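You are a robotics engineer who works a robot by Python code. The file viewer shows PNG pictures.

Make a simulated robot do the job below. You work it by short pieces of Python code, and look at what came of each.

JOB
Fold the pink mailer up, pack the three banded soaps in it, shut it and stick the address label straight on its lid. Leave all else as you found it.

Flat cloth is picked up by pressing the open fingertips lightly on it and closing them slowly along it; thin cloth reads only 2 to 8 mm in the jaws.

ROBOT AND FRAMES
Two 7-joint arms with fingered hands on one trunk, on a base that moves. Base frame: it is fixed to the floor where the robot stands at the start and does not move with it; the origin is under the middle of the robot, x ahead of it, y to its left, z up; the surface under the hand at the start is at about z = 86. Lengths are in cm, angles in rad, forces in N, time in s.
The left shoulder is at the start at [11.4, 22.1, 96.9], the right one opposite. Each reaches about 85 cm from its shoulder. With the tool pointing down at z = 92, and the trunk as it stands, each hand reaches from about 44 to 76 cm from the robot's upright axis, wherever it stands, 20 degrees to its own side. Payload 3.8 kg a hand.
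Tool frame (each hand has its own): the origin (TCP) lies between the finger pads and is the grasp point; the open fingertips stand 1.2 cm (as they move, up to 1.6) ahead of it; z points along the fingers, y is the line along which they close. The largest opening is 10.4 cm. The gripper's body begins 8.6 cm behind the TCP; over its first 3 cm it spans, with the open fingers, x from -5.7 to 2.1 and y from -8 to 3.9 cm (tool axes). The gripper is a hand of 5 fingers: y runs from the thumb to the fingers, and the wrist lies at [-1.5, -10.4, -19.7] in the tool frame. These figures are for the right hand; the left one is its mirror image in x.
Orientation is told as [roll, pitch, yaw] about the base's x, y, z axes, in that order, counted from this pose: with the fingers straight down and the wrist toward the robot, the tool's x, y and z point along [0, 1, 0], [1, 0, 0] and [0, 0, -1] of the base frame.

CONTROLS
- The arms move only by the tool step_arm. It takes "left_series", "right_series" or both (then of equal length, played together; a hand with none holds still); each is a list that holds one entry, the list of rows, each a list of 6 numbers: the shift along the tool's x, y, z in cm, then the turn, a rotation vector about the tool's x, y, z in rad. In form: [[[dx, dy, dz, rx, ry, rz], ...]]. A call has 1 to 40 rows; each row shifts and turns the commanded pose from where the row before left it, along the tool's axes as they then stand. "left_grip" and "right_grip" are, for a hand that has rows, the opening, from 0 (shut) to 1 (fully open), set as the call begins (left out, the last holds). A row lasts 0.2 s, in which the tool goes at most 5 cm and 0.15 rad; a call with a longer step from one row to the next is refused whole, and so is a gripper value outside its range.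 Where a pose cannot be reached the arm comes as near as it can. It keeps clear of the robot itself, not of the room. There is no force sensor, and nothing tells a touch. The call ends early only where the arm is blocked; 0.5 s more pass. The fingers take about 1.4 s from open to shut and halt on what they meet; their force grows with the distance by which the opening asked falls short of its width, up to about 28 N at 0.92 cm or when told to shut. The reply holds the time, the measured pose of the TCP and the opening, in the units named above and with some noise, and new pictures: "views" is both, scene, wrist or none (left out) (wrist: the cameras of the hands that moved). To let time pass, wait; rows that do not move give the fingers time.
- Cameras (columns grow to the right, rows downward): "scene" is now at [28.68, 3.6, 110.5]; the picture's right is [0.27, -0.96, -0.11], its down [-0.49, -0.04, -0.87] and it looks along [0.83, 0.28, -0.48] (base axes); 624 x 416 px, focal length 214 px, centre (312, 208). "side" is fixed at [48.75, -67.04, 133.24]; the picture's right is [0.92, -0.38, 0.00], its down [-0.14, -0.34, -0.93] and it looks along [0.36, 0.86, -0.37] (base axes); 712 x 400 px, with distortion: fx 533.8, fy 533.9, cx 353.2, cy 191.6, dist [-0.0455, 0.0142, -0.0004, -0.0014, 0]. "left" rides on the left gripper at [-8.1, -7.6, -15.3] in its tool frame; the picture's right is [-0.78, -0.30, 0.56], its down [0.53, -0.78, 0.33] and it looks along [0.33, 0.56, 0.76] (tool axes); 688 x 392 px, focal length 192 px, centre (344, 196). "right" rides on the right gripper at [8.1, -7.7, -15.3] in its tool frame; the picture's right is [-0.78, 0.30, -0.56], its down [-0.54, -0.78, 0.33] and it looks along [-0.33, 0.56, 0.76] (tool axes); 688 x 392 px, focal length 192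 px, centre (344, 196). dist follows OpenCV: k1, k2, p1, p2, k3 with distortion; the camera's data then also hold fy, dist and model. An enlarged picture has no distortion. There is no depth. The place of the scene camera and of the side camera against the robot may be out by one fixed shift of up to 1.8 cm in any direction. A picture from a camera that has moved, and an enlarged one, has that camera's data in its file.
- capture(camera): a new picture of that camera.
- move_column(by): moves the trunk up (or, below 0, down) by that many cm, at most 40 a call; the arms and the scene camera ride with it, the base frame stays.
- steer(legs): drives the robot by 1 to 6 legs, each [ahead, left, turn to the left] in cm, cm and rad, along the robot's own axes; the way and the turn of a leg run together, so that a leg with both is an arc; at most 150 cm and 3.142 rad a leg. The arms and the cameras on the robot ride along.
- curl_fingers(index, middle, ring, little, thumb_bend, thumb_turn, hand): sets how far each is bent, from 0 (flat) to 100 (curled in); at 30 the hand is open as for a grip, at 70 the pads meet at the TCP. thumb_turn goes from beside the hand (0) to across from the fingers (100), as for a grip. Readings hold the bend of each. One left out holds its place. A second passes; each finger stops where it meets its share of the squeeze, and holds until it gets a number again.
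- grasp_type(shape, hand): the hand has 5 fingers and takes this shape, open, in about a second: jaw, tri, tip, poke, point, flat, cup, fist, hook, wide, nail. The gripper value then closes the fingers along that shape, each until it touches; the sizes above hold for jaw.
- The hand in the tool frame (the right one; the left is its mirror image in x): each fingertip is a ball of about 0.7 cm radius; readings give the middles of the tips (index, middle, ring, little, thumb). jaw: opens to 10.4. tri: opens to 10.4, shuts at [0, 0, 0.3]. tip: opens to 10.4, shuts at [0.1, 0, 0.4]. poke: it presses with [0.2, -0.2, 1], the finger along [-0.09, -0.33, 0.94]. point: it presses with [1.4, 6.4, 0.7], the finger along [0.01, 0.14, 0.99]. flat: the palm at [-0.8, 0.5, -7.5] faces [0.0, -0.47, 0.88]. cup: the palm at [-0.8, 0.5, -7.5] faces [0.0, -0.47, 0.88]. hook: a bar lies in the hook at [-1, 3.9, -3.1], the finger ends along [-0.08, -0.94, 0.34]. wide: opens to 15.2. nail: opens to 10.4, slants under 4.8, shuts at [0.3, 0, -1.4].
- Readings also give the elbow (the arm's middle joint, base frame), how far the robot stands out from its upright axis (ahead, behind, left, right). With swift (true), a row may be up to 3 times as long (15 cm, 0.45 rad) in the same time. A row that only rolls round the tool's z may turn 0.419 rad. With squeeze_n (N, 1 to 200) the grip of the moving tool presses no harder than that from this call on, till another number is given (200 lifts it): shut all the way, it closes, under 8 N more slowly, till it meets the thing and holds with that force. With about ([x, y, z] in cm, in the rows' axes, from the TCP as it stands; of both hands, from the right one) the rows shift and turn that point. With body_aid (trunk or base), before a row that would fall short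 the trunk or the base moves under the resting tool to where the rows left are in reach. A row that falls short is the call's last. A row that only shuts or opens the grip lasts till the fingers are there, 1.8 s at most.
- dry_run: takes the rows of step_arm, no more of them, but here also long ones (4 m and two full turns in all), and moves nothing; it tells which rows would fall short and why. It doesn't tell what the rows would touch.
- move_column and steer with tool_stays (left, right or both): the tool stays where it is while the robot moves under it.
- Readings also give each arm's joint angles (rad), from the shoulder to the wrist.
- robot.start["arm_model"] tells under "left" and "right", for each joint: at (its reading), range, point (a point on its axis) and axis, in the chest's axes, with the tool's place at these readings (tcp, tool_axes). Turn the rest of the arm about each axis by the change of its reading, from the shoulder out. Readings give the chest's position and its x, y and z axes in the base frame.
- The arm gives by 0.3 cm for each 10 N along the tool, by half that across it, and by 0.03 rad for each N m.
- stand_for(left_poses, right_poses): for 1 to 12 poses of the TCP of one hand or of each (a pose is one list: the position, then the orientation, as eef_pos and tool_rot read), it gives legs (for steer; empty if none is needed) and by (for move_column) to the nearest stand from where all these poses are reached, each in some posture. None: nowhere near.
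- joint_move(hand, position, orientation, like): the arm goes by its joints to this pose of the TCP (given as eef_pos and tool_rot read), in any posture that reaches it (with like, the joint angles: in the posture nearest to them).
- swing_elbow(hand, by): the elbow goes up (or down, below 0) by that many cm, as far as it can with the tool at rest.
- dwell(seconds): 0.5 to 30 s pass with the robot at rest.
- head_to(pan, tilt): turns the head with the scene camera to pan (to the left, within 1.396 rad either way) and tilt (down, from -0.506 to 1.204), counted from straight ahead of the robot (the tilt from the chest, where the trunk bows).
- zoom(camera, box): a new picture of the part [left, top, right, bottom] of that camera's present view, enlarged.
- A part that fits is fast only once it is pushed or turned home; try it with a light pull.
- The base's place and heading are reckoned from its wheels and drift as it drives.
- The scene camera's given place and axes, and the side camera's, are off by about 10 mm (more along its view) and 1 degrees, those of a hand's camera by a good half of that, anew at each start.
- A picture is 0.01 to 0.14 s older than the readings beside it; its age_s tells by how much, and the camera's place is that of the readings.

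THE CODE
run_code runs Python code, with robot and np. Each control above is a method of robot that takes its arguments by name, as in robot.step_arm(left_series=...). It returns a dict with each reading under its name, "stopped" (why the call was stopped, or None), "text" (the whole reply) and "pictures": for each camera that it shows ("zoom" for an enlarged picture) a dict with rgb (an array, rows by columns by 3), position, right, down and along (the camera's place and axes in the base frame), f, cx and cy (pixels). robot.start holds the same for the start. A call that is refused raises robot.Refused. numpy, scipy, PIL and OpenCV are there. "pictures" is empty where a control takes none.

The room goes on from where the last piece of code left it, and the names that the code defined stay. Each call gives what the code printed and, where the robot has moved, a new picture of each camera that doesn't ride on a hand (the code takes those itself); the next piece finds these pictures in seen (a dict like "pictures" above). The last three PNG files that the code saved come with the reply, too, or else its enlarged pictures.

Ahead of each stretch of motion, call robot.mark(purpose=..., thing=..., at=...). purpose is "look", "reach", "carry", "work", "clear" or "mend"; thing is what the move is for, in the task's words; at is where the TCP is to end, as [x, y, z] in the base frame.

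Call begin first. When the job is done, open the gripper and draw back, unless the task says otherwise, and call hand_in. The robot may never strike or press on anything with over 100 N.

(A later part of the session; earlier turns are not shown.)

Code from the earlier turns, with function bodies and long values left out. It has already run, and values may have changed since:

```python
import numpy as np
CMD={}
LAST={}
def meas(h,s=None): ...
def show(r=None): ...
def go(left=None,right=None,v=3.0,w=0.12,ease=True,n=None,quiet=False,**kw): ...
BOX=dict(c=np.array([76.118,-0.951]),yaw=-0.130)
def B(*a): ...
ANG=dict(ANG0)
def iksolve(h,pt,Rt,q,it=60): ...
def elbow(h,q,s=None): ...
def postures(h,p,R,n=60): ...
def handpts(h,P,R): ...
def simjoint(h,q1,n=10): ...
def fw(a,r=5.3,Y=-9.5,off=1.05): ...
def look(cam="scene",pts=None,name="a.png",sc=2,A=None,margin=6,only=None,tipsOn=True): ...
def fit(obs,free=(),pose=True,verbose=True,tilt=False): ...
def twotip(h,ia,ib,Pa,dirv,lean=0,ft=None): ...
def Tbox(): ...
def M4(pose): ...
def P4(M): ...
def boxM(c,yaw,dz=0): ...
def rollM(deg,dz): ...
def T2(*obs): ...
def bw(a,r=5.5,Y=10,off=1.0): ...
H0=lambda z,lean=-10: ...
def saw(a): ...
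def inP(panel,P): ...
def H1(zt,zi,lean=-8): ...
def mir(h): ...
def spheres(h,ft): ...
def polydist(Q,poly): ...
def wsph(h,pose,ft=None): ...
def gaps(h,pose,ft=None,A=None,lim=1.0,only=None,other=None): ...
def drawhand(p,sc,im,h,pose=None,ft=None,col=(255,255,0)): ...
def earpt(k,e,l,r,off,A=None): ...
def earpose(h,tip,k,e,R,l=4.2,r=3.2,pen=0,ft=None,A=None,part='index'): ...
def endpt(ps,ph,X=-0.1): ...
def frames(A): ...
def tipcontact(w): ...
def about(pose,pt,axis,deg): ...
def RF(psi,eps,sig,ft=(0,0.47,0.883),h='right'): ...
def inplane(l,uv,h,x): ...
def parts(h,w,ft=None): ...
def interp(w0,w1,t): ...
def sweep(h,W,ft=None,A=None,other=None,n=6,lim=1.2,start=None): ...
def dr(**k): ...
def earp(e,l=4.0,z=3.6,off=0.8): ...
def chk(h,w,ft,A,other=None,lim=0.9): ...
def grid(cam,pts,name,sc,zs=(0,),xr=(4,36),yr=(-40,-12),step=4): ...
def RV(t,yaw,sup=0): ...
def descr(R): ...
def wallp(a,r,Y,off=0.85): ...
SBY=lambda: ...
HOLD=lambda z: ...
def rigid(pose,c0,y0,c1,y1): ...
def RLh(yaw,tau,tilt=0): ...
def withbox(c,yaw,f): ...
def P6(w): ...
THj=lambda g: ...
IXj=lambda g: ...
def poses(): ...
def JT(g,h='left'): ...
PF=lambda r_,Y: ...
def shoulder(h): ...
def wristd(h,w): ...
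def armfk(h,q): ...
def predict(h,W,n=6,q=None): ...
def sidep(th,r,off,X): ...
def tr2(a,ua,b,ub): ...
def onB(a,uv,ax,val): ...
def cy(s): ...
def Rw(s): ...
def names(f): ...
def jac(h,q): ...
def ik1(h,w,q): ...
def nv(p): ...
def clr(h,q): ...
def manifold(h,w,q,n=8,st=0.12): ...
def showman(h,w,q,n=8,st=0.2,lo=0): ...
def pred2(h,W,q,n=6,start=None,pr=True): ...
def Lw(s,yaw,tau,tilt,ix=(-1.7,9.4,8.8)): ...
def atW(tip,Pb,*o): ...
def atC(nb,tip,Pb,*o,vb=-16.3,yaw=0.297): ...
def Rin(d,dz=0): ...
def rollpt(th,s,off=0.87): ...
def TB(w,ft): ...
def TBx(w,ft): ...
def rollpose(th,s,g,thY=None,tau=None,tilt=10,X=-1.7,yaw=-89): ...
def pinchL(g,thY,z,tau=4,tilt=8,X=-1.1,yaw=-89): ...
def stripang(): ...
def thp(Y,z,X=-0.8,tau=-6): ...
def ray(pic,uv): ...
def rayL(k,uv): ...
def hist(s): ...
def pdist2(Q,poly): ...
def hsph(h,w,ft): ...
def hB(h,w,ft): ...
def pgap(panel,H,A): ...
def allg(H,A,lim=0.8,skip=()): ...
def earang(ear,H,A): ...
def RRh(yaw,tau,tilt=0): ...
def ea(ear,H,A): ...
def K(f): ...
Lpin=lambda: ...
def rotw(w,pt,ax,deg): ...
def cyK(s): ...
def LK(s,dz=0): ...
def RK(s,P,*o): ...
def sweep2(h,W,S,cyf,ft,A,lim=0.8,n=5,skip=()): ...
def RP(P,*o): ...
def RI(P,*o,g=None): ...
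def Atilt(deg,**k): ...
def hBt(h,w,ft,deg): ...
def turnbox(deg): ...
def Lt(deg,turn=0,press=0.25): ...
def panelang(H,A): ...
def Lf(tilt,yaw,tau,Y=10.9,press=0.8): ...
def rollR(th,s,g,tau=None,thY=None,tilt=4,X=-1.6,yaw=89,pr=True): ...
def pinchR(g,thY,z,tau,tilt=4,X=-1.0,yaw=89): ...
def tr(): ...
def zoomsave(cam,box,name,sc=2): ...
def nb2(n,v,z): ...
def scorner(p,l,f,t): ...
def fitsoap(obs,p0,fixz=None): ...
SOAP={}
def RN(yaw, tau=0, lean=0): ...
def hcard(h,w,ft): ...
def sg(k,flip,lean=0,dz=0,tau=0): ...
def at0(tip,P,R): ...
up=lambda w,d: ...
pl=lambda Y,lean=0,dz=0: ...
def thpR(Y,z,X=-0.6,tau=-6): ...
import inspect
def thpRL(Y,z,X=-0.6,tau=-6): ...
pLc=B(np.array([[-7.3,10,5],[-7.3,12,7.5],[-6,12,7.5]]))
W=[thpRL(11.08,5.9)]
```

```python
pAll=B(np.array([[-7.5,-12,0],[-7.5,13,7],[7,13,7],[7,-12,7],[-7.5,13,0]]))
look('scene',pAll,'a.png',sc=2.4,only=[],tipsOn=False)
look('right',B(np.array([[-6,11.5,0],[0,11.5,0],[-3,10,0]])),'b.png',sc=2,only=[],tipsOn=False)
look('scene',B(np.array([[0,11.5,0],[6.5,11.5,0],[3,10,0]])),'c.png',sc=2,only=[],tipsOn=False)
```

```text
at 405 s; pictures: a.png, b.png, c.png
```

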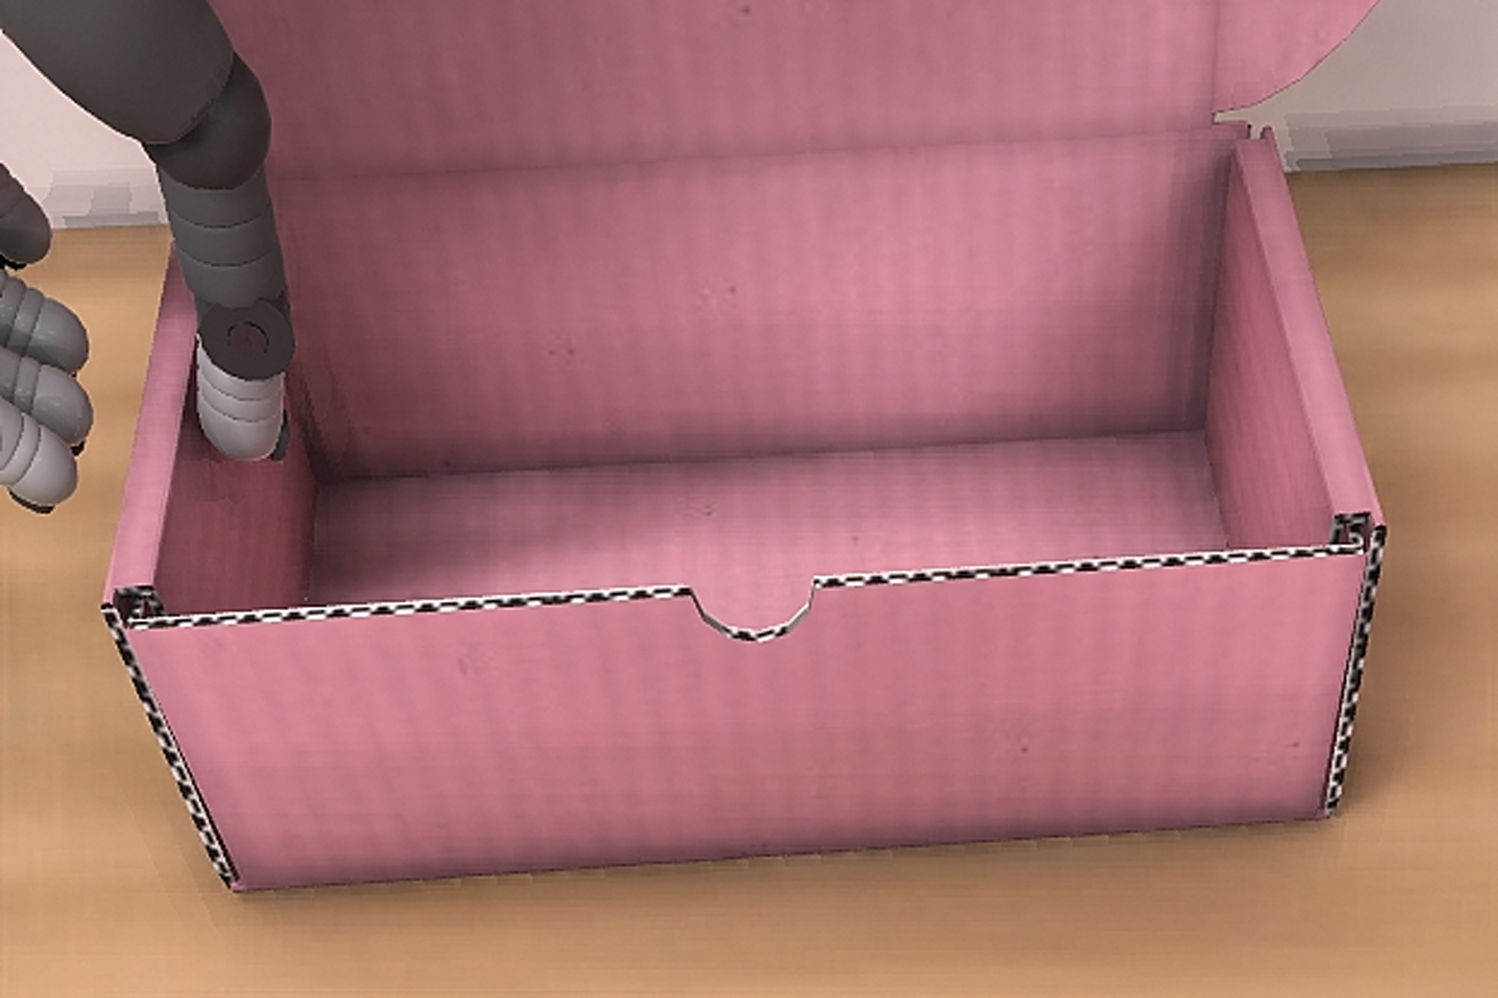

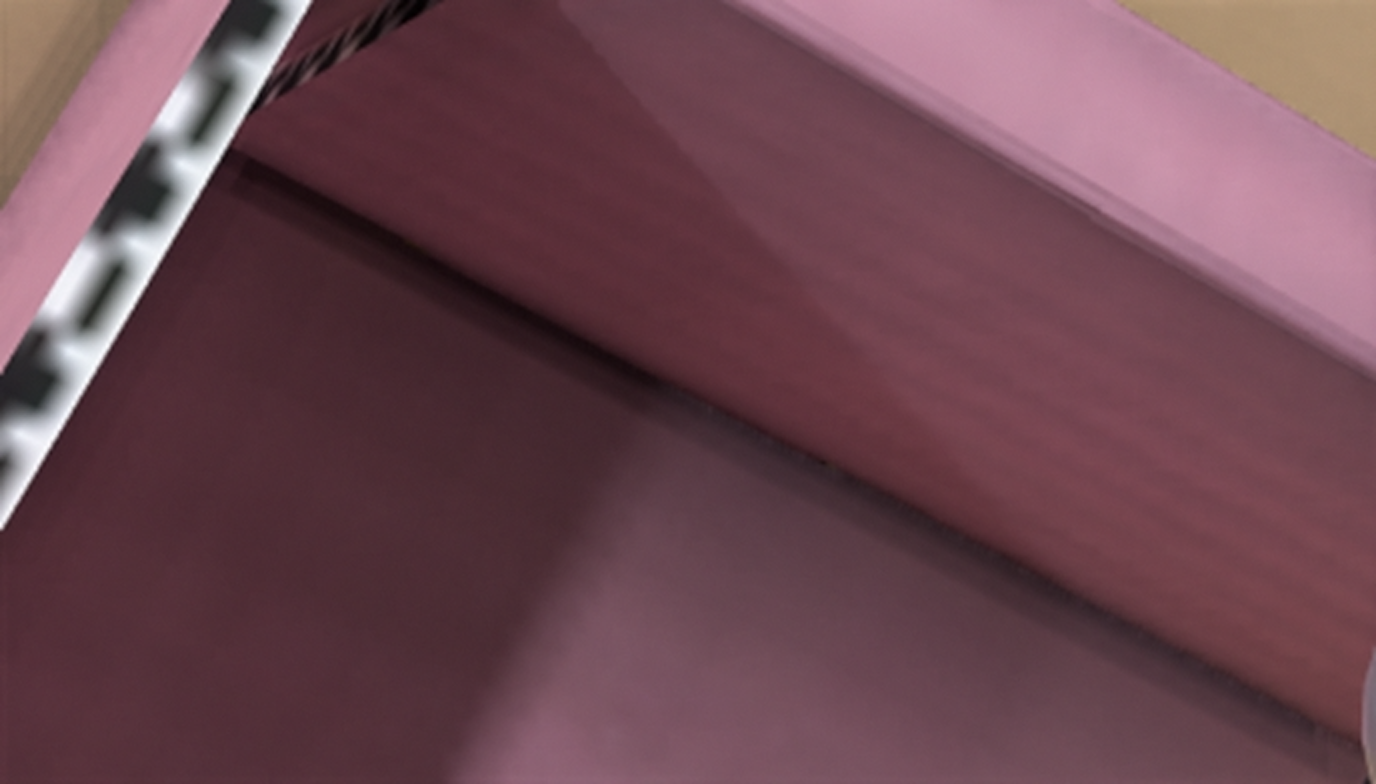

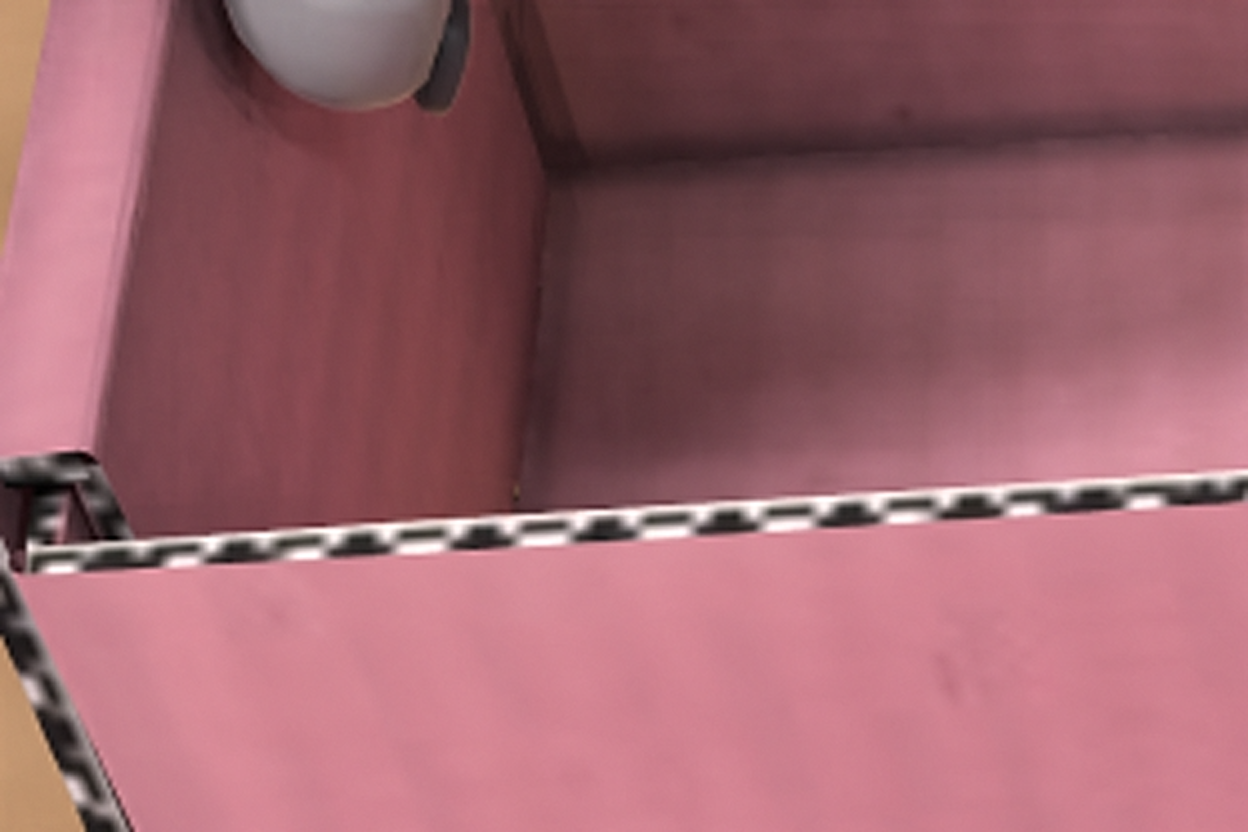

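```python
obs=[('a',(233,889),'oL',-6.8,11.33),('a',(1333,816),'oR',-6.8,-11.33),('a',(107,608),'oL',-6.8,17.8),('a',(1381,529),'oR',-6.8,-17.8),
('a',(130,625),'F',-13.1,11.0),('a',(1362,549),'F',-13.1,-11.0),('a',(755,638),'F',-12.05,0),('a',(1268,130),'oR',6.8,-17.8),('a',(1248,128),'Bk',13.1,-11)]
ANG['sL']=90;ANG['iL']=90
fit(obs,free=('F','oL','oR','Bk'))
print(nv(np.r_[BOX['c'],0])); tr()
g=7.85/10.4
for h,Y,ln in [('right',-5.9,20),('right',-5.9,12),('right',0,10),('right',0,0),('left',5.9,0),('left',5.9,-12),('left',5.9,-20)]:
    print(h,Y,ln,allg(hB(h,pl(Y,ln),JT(g,h)),ANG,1.2))
```

```text
BOX [88.   15.38] 0.3173 {'F': 83.8, 'oL': 90.5, 'oR': 90.2, 'Bk': 88.4} res [0.17 0.04 0.04 0.04 0.18 0.15 0.1  0.08 0.08]
[ 88.566 -11.729   0.   ]
[[-1.14, 13.83, 5.39], [0.62, 13.79, 5.52], [2.19, 13.81, 6.0], [3.61, 14.12, 7.39], [-0.64, 9.85, 5.93]] 2.62
right -5.9 20 {'base': (0.4, 'index'), 'F': (0.0, 'thumb'), 'Bk': (0.1, 'middle'), 'lid': (0.2, 'middle'), 'eBR': (1.0, 'little'), 'sR': (1.0, 'little'), 'iR': (0.7, 'little')}
right -5.9 12 {'base': (0.5, 'index'), 'F': (0.1, 'thumb'), 'Bk': (0.1, 'middle'), 'lid': (0.2, 'middle'), 'eBR': (0.6, 'little'), 'oR': (0.9, 'little'), 'sR': (0.4, 'little'), 'iR': (0.2, 'little')}
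right 0 10 {'base': (0.5, 'index'), 'F': (0.1, 'thumb'), 'Bk': (0.1, 'middle'), 'lid': (0.2, 'middle')}
right 0 0 {'base': (0.6, 'middle'), 'F': (0.1, 'thumb'), 'Bk': (0.0, 'middle'), 'lid': (0.3, 'middle')}
left 5.9 0 {'base': (0.6, 'middle'), 'F': (0.1, 'thumb'), 'Bk': (0.0, 'middle'), 'lid': (0.3, 'middle'), 'eBL': (-0.3, 'little'), 'oL': (-0.1, 'little'), 'sL': (-0.8, 'little'), 'iL': (-0.8, 'little')}
left 5.9 -12 {'base': (0.5, 'index'), 'F': (0.1, 'thumb'), 'Bk': (0.1, 'middle'), 'lid': (0.2, 'middle'), 'eBL': (0.6, 'little'), 'oL': (0.9, 'little'), 'sL': (0.3, 'little'), 'iL': (0.2, 'little')}
left 5.9 -20 {'base': (0.4, 'index'), 'F': (0.0, 'thumb'), 'Bk': (0.1, 'middle'), 'lid': (0.2, 'middle'), 'eBL': (1.0, 'little'), 'sL': (0.9, 'little'), 'iL': (0.6, 'little')}
at 405 s; pictures: none, as the robot has not moved
```

```python
look('side',B(np.array([[-8,-12,0],[9,-12,0],[9,-12,9],[-8,-12,9]])),'a.png',sc=2,only=['oR','Bk','F'],tipsOn=False)
qR=np.array(LAST['right_joint angles'])
Gj=sg('jelly',0,20); Gm=sg('mint',0,10)
W=[up(CMD['right'],4),(Gj[0]+np.array([0.6,-2,8.5]),Gj[1]),up(Gj,4),Gj]
q=pred2('right',W,qR)
W2=[up(Gj,10),pl(-5.9,20,8.5),pl(-5.9,20)]
q=pred2('right',W2,q,start=Gj)
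W3=[pl(-5.9,20,8.5),up(Gm,9),Gm]
q=pred2('right',W3,q,start=W2[-1])
print(hcard('right',Gj,JT(0.88,'right')),hcard('right',Gm,JT(0.88,'right')))
dr(right=W)
C_,R_,N_=wsph('right',(np.zeros(3),np.eye(3)),JT(1,'right'));m=np.isin(N_,['index','middle','ring','little','thumb']);print((C_[m,1]+R_[m]).max(),(C_[m,1]-R_[m]).min())
```

```text
0 el [ 63.2 -29.3 112.2] wr [ 88.   -8.2 117.2] [ 1.88 -0.11 -1.45  0.76  1.9  -1.29 -0.81] clr [9. 9. 9. 9.] 
1 el [ 62.2 -25.  112.7] wr [ 81.8   1.3 115.9] [ 1.92 -0.26 -1.54  0.84  1.7  -0.94 -0.59] clr [9. 9. 9. 9.] 
2 el [ 61.7 -22.7 110.4] wr [ 81.8   3.4 111.4] [ 1.84 -0.34 -1.58  0.75  1.68 -0.87 -0.62] clr [9. 9. 9. 9.] 
3 el [ 61.7 -22.7 108.5] wr [ 81.8   3.4 107.4] [ 1.77 -0.34 -1.62  0.75  1.65 -0.81 -0.62] clr [9. 9. 9. 9.] 
0 el [ 61.  -21.9 113.2] wr [ 81.8   3.4 117.4] [ 1.94 -0.37 -1.51  0.68  1.73 -0.97 -0.65] clr [9. 9. 9. 9.] 
1 el [ 60.  -39.2 121.5] wr [ 78.1 -12.3 115.7] [ 2.27  0.23 -1.97  1.53  1.33 -1.34  1.1 ] clr [9. 9. 9. 9.] 
2 el [ 61.5 -38.6 118.1] wr [ 78.1 -12.3 107.2] [ 2.15  0.2  -2.06  1.55  1.2  -1.25  1.24] clr [9. 9. 9. 9.] 
0 el [ 60.  -39.2 121.6] wr [ 78.1 -12.3 115.7] [ 2.27  0.23 -1.97  1.53  1.33 -1.34  1.1 ] clr [9. 9. 9. 9.] 
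1 el [ 61.5 -22.6 112.2] wr [ 81.    3.5 117. ] [ 1.89 -0.35 -1.43  0.75  1.99 -1.2  -1.  ] clr [9. 9. 9. 9.] 
2 el [ 61.9 -23.4 107.8] wr [ 81.    3.5 108. ] [ 1.73 -0.32 -1.52  0.81  1.93 -1.07 -1.04] clr [9. 9. 9. 9.] 
('index', 10.7) ('middle', 4.6)
every row is in reach
right fingertips at the last pose, as now bent (base frame): [[79.1, 40.9, 87.7], [80.7, 41.2, 88.3], [82.0, 41.6, 89.2], [82.9, 42.0, 90.9], [80.4, 37.1, 88.0]]
['every row is in reach']
6.901412580721846 -7.598408579145079
at 405 s; pictures: scene, side, a.png
```

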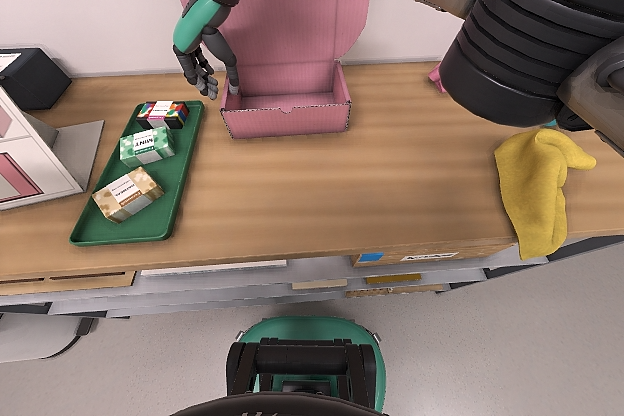

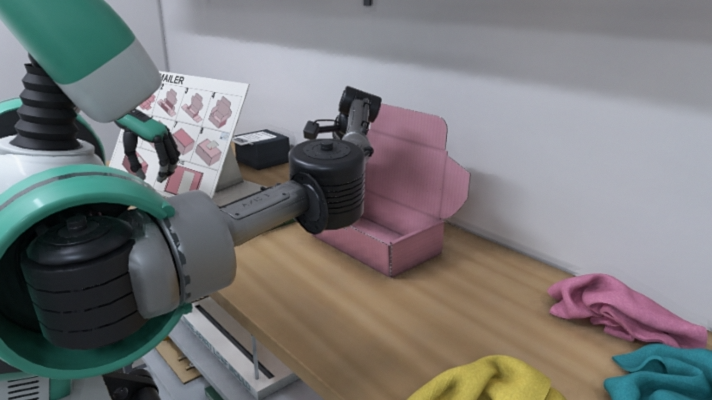

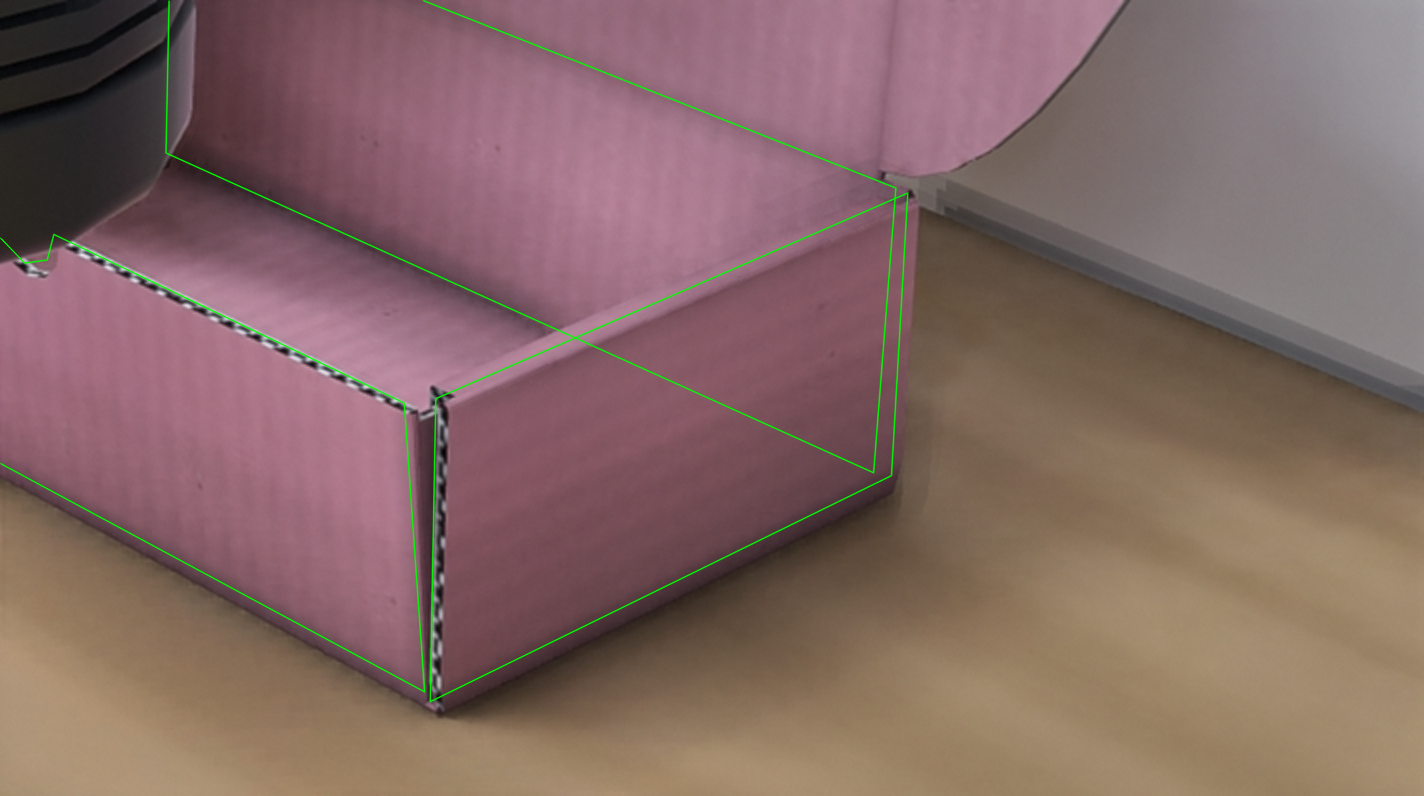

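```python
ANG['Bk']=86.5
W=[up(CMD['right'],3.6),(Gj[0]+np.array([1.5,-5,8.6]),Gj[1]),(Gj[0]+np.array([0.3,-1,6.0]),Gj[1]),up(Gj,3.2)]
robot.mark(purpose='reach',thing='the far banded soap',at=Gj[0].tolist())
go(right=W,v=2.2,quiet=True,right_grip=9.3/15.2); show()
pj=np.array([Gj[0]+d for d in ([6,6,-2],[-6,-6,-2],[0,7,13],[0,-7,13])])
look('scene',pj,'a.png',sc=2,only=[],tipsOn=True)
look('right',np.array([Gj[0]+d for d in ([5,6,0],[-5,-6,0],[5,-6,0],[-5,6,0])]),'b.png',sc=2,only=[],tipsOn=True)
look('left',np.array([Gj[0]+d for d in ([5,6,0],[-5,-6,0],[5,-6,8],[-5,6,8])]),'c.png',sc=2,only=[],tipsOn=True)
print(LAST['right_fingertips']); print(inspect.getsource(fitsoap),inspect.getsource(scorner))
```

```text
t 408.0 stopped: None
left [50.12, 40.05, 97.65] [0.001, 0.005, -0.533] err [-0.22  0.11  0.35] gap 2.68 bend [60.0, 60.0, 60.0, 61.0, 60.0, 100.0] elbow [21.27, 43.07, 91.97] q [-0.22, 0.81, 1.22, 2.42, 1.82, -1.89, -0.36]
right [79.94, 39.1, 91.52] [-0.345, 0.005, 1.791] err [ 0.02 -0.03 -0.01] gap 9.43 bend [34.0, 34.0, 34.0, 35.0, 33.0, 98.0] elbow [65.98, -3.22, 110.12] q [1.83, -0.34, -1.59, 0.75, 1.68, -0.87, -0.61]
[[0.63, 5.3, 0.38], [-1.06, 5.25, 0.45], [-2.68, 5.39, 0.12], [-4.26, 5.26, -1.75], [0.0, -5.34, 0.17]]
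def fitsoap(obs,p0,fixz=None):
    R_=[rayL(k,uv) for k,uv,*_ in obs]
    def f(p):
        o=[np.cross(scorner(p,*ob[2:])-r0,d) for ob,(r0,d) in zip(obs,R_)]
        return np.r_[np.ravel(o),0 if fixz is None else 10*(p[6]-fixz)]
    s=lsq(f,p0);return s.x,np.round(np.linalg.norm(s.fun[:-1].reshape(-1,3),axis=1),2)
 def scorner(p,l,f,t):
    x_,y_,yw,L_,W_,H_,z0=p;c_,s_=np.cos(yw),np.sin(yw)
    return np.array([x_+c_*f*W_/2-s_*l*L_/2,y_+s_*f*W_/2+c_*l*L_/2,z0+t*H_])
at 408 s; pictures: scene, side, a.png, b.png, c.png
```

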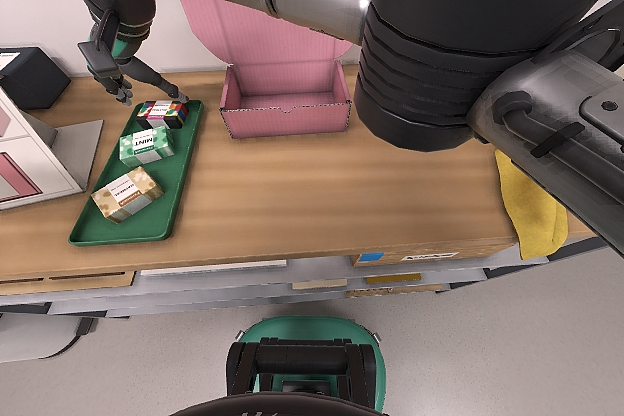

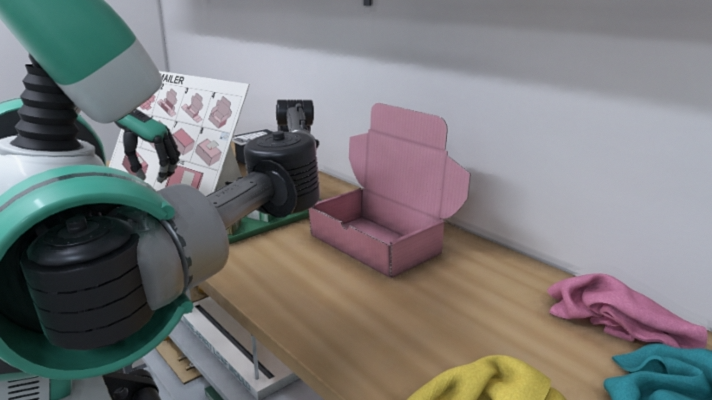

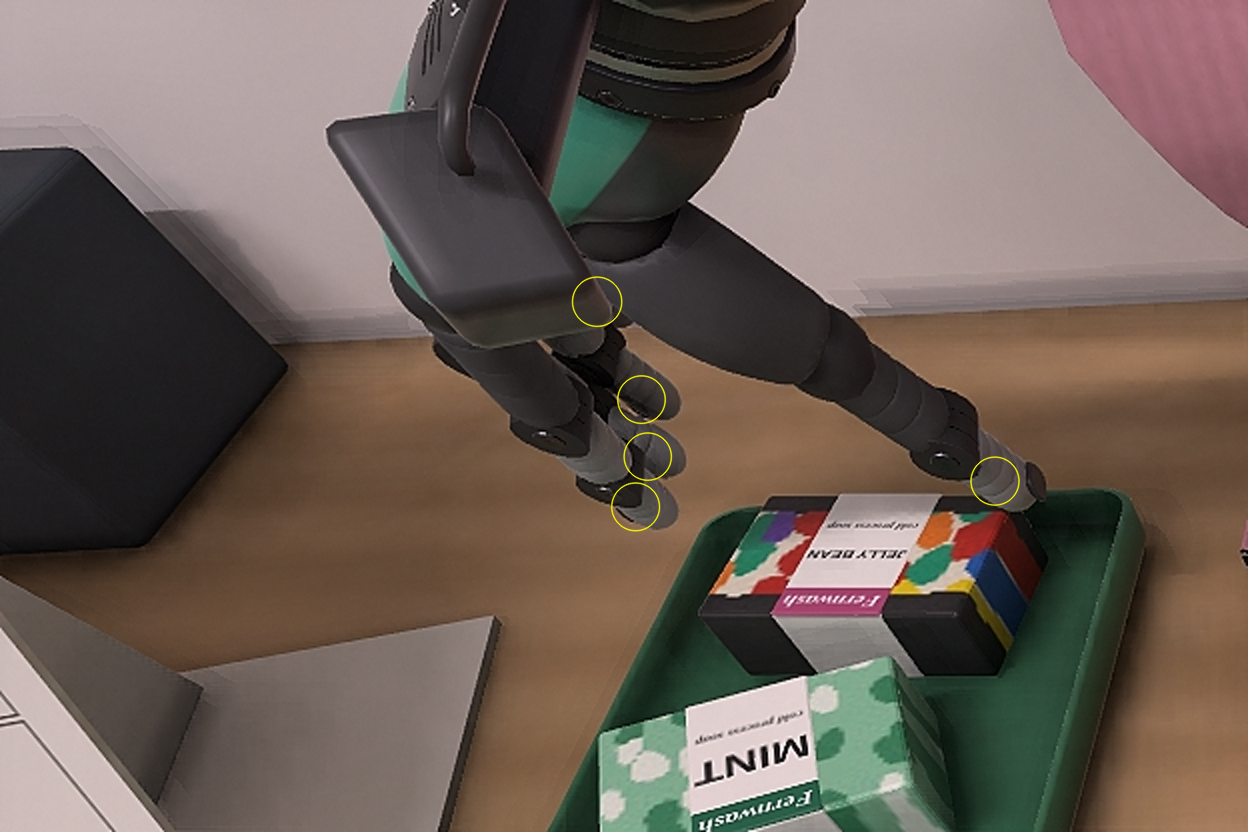

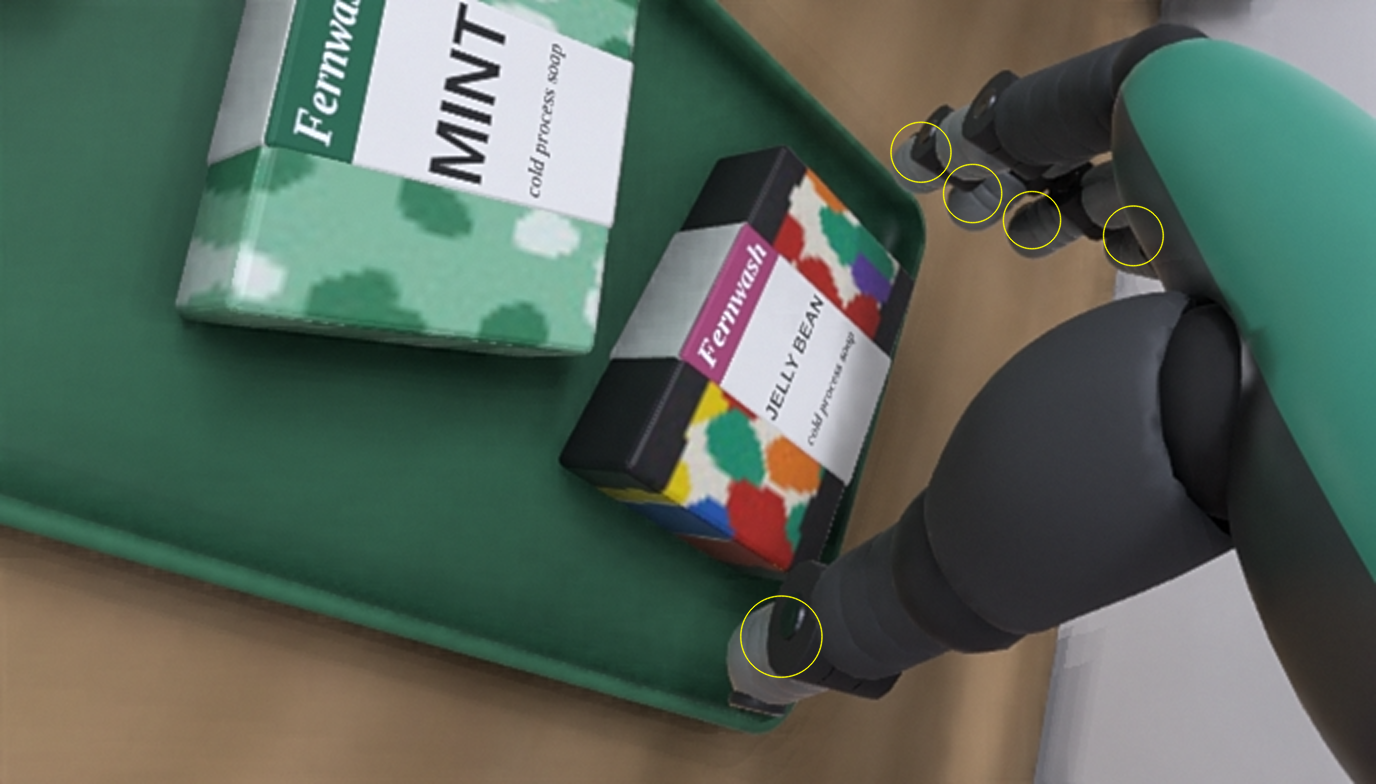

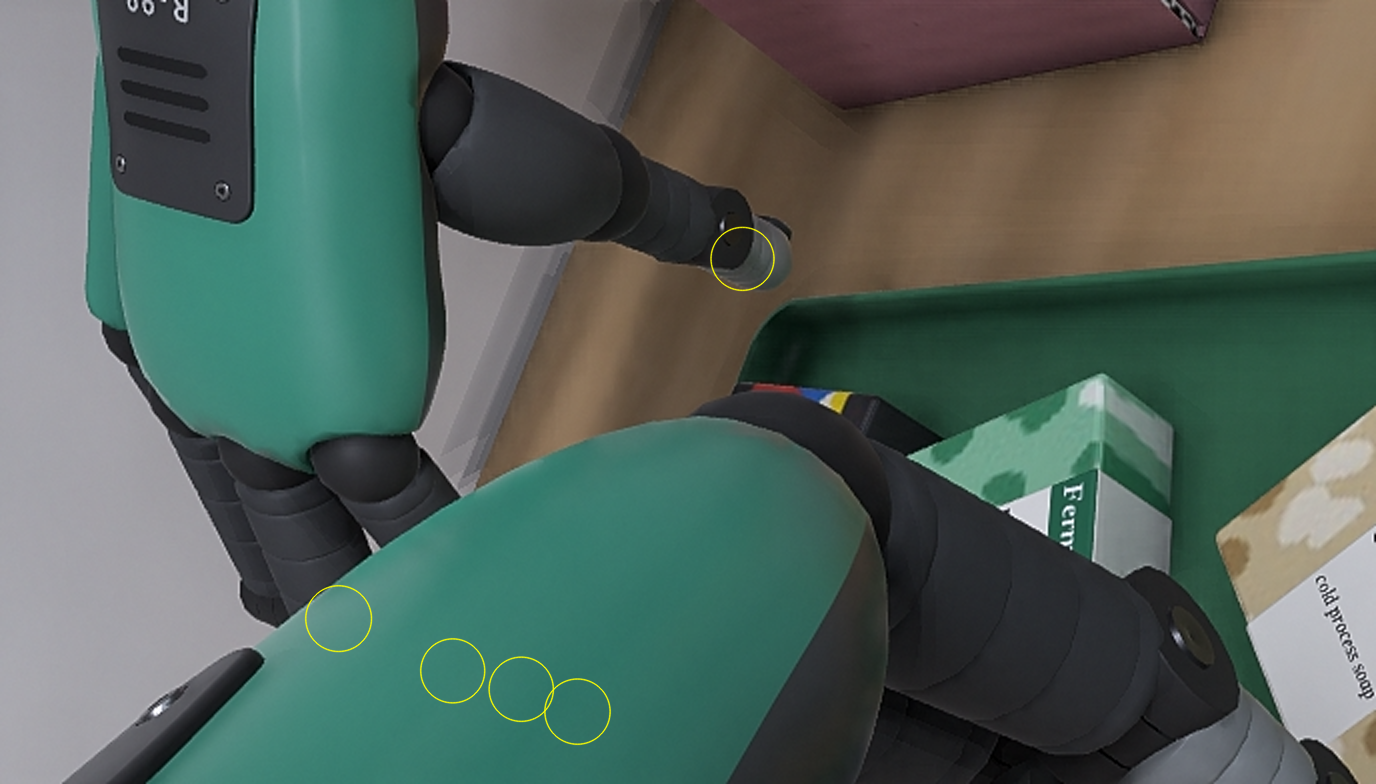

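```python
def tri3(obs):
    A_=np.zeros((3,3));b_=np.zeros(3);RS_=[rayL(k,uv) for k,uv in obs]
    for p_,d_ in RS_:
        M_=np.eye(3)-np.outer(d_,d_);A_+=M_;b_+=M_@p_
    X_=np.linalg.solve(A_,b_);return X_,[round(float(np.linalg.norm(np.cross(X_-p_,d_))),2) for p_,d_ in RS_]
w=meas('right')
for nm,o in [('tip',[('a',(1008,487)),('b',(767,662)),('c',(762,255))]),('ip',[('a',(941,458)),('b',(790,615)),('c',(728,225))]),('ix',[('a',(655,505)),('b',(917,165))]),('dip',[('a',(606,487)),('b',(938,122))]),('pip',[('a',(545,437)),('b',(985,103))])]:
    X_,e=tri3(o);print(nm,np.round((X_-w[0])@w[1],2),e)
ob=[('a',(700,612),1,-1,1),('a',(970,612),-1,-1,1),('a',(768,497),1,1,1),('a',(1000,674),-1,-1,0),('a',(750,673),1,-1,0),('a',(1046,562),-1,1,0),
('b',(788,148),1,-1,1),('b',(722,160),1,-1,0),('b',(560,463),-1,-1,0),('b',(630,473),-1,-1,1),('b',(912,275),1,1,1)]
p,e=fitsoap(ob,SOAP['jelly']);print(p.round(2),e,SOAP['jelly'].round(2))
```

```text
tip [ 0.05 -5.68  0.44] [0.09, 0.12, 0.13]
ip [ 0.97 -5.28 -1.85] [0.13, 0.04, 0.11]
ix [0.49 4.96 0.54] [0.08, 0.08]
dip [ 1.22  4.77 -1.26] [0.14, 0.14]
pip [ 1.72  3.74 -3.89] [0.02, 0.02]
[80.17 39.42  0.22  7.9   5.36  2.22 86.56] [0.06 0.23 0.11 0.04 0.02 0.1  0.01 0.03 0.1  0.05 0.08] [80.02 39.15  0.22  7.82  5.51  2.21 86.79]
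at 408 s; pictures: none, as the robot has not moved
```

```python
def onZ(k,uv,z):
    p_,d_=rayL(k,uv);return p_+d_*(z-p_[2])/d_[2]
SOAP['jelly'][:2]=(80.1,39.3)
Gj=sg('jelly',0,20,0.1)
for k,uv in [('a',(1128,560)),('a',(1100,660)),('a',(690,548)),('a',(640,660)),('b',(600,672)),('b',(300,585)),('b',(850,122)),('b',(770,48))]:
    P_=onZ(k,uv,87.65);print(k,uv,np.round((P_-Gj[0])@RN(np.degrees(SOAP['jelly'][2]-0.3047)+90),2))
```

```text
a (1128, 560) [-1.5  -7.3   0.78]
a (1100, 660) [ 3.18 -7.65  0.78]
a (690, 548) [-2.1   7.02  0.78]
a (640, 660) [3.18 6.36 0.78]
b (600, 672) [ 0.39 -6.84  0.78]
b (300, 585) [ 6.19 -7.36  0.78]
b (850, 122) [0.21 7.1  0.78]
b (770, 48) [3.44 6.7  0.78]
at 408 s; pictures: none, as the robot has not moved
```

```python
def shy(w,d): return (w[0]+w[1][:,1]*d,w[1])
Gj=shy(sg('jelly',0,20,0.1),0.25)
robot.mark(purpose='reach',thing='the far banded soap',at=Gj[0].tolist())
go(right=[up(Gj,2),Gj],v=1.2,quiet=True,right_grip=8.9/15.2)
print(LAST['right_finger_gap'],np.round(meas('right')[0]-CMD['right'][0],2))
pj=np.array([Gj[0]+d for d in ([5,7,-2],[-5,-7,-2],[0,7,5],[0,-7,5])])
look('scene',pj,'a.png',sc=2,only=[],tipsOn=False)
look('right',np.array([Gj[0]+d for d in ([3,6,0],[-3,-6,0],[3,-6,0],[-3,6,0])]),'b.png',sc=2,only=[],tipsOn=False)
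```

```text
8.83 [-0.07 -0.13 -0.13]
at 410 s; pictures: scene, side, a.png, b.png
```

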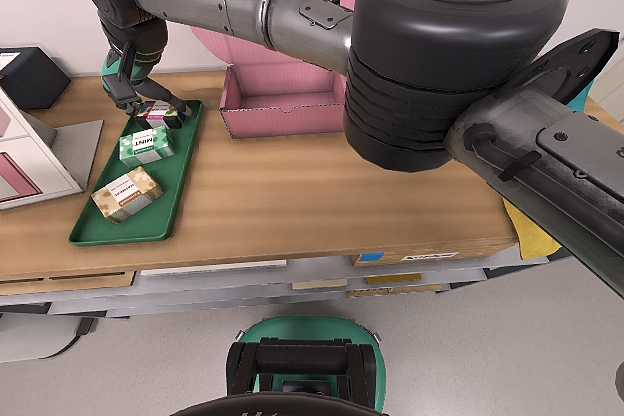

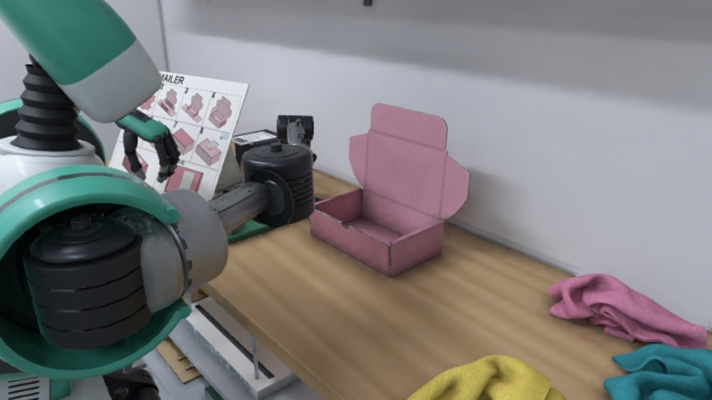

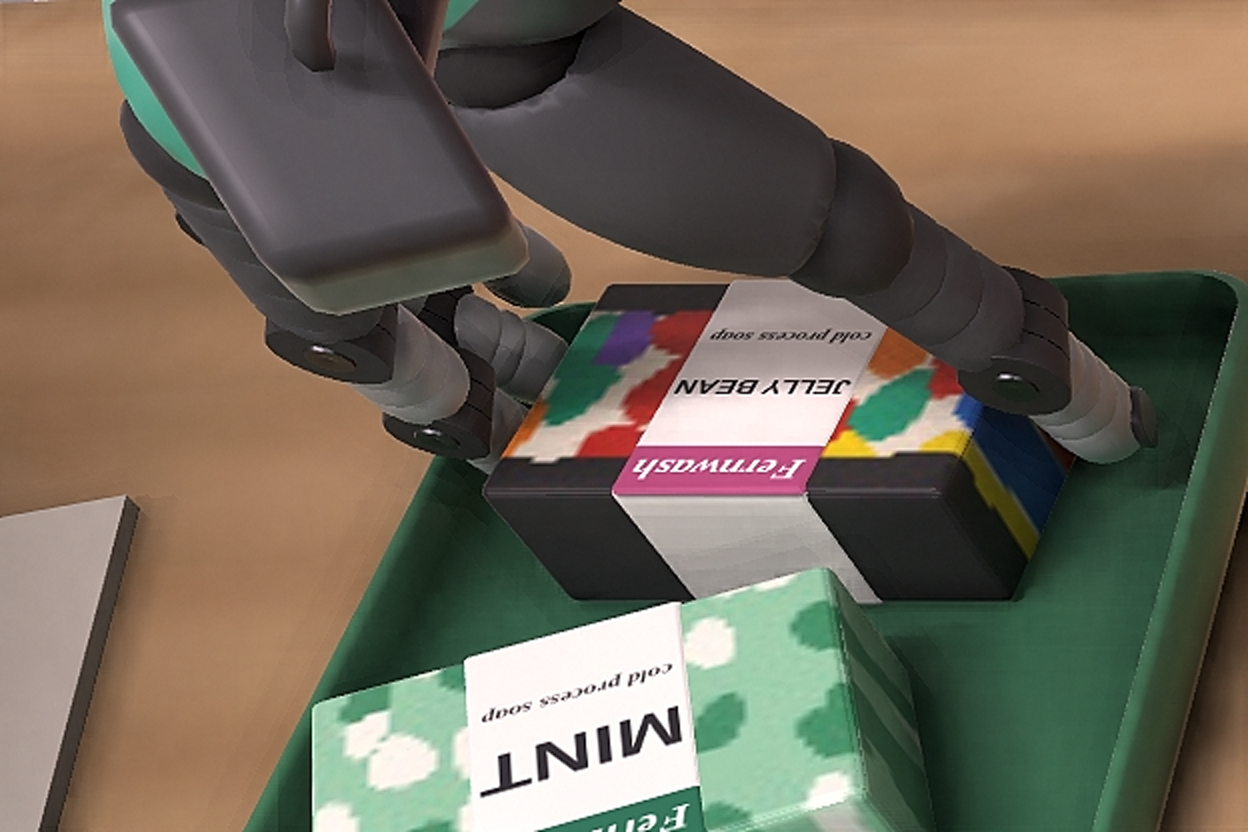

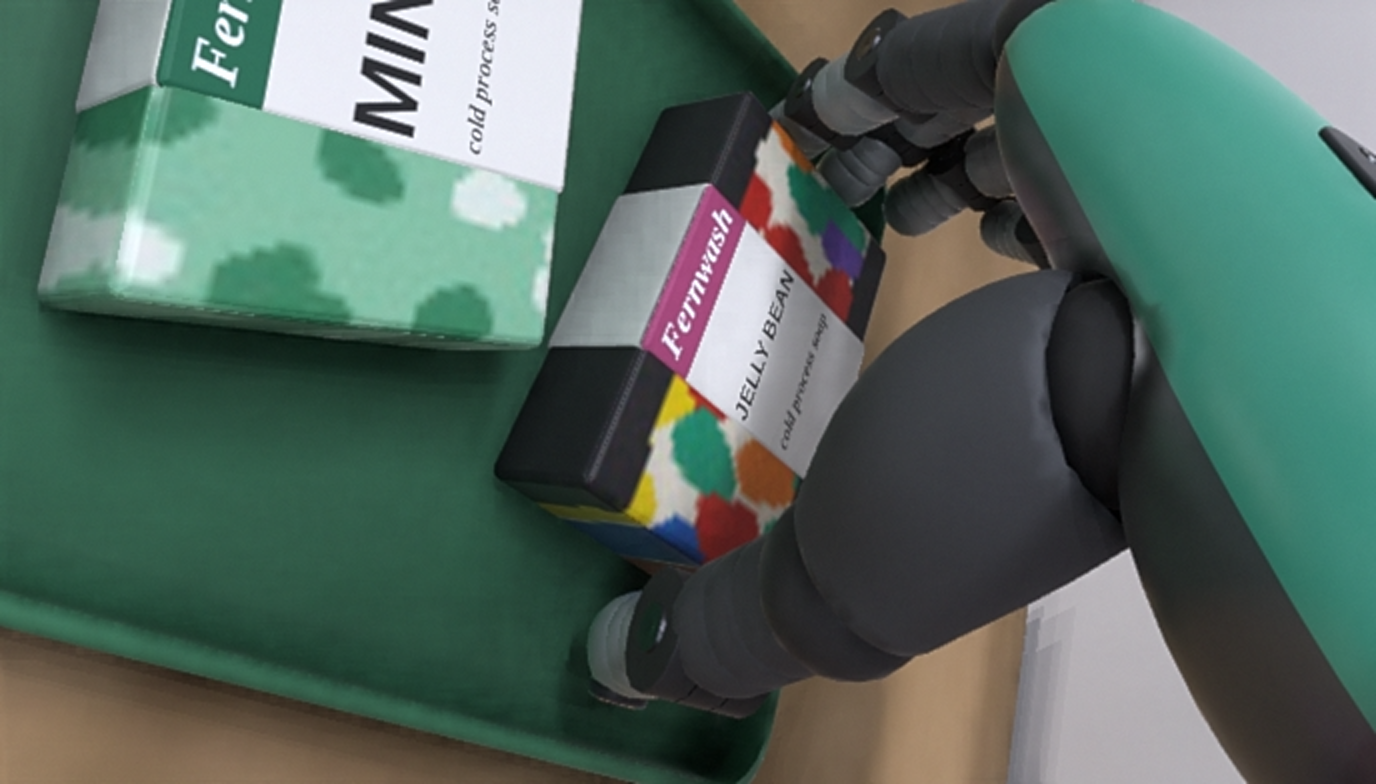

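```python
robot.mark(purpose='carry',thing='the far banded soap',at=pl(-5.9,20)[0].tolist())
go(right=[CMD['right']],n=1,quiet=True,right_grip=7.1/15.2,squeeze_n=10)
print(LAST['right_finger_gap'],LAST['right_fingertips'])
go(right=[up(Gj,3)],v=1.2,quiet=True)
print(LAST['right_finger_gap'],LAST['right_fingertips'])
pj=np.array([Gj[0]+d for d in ([5,7,-2],[-5,-7,-2],[0,7,7],[0,-7,7])])
look('scene',pj,'a.png',sc=2,only=[],tipsOn=False)
look('right',np.array([CMD['right'][0]+d for d in ([3,6,0],[-3,-6,0],[3,-6,0],[-3,6,0])]),'b.png',sc=2,only=[],tipsOn=False)
```

```text
7.59 [[0.65, 4.42, 0.33], [-1.17, 4.61, 0.41], [-2.82, 4.28, -0.01], [-4.25, 4.25, -1.3], [0.16, -4.46, 0.29]]
7.82 [[0.65, 4.42, 0.33], [-1.17, 4.61, 0.41], [-2.84, 4.11, 0.0], [-4.36, 4.29, -1.27], [0.03, -4.57, 0.28]]
at 413 s; pictures: scene, side, a.png, b.png
```

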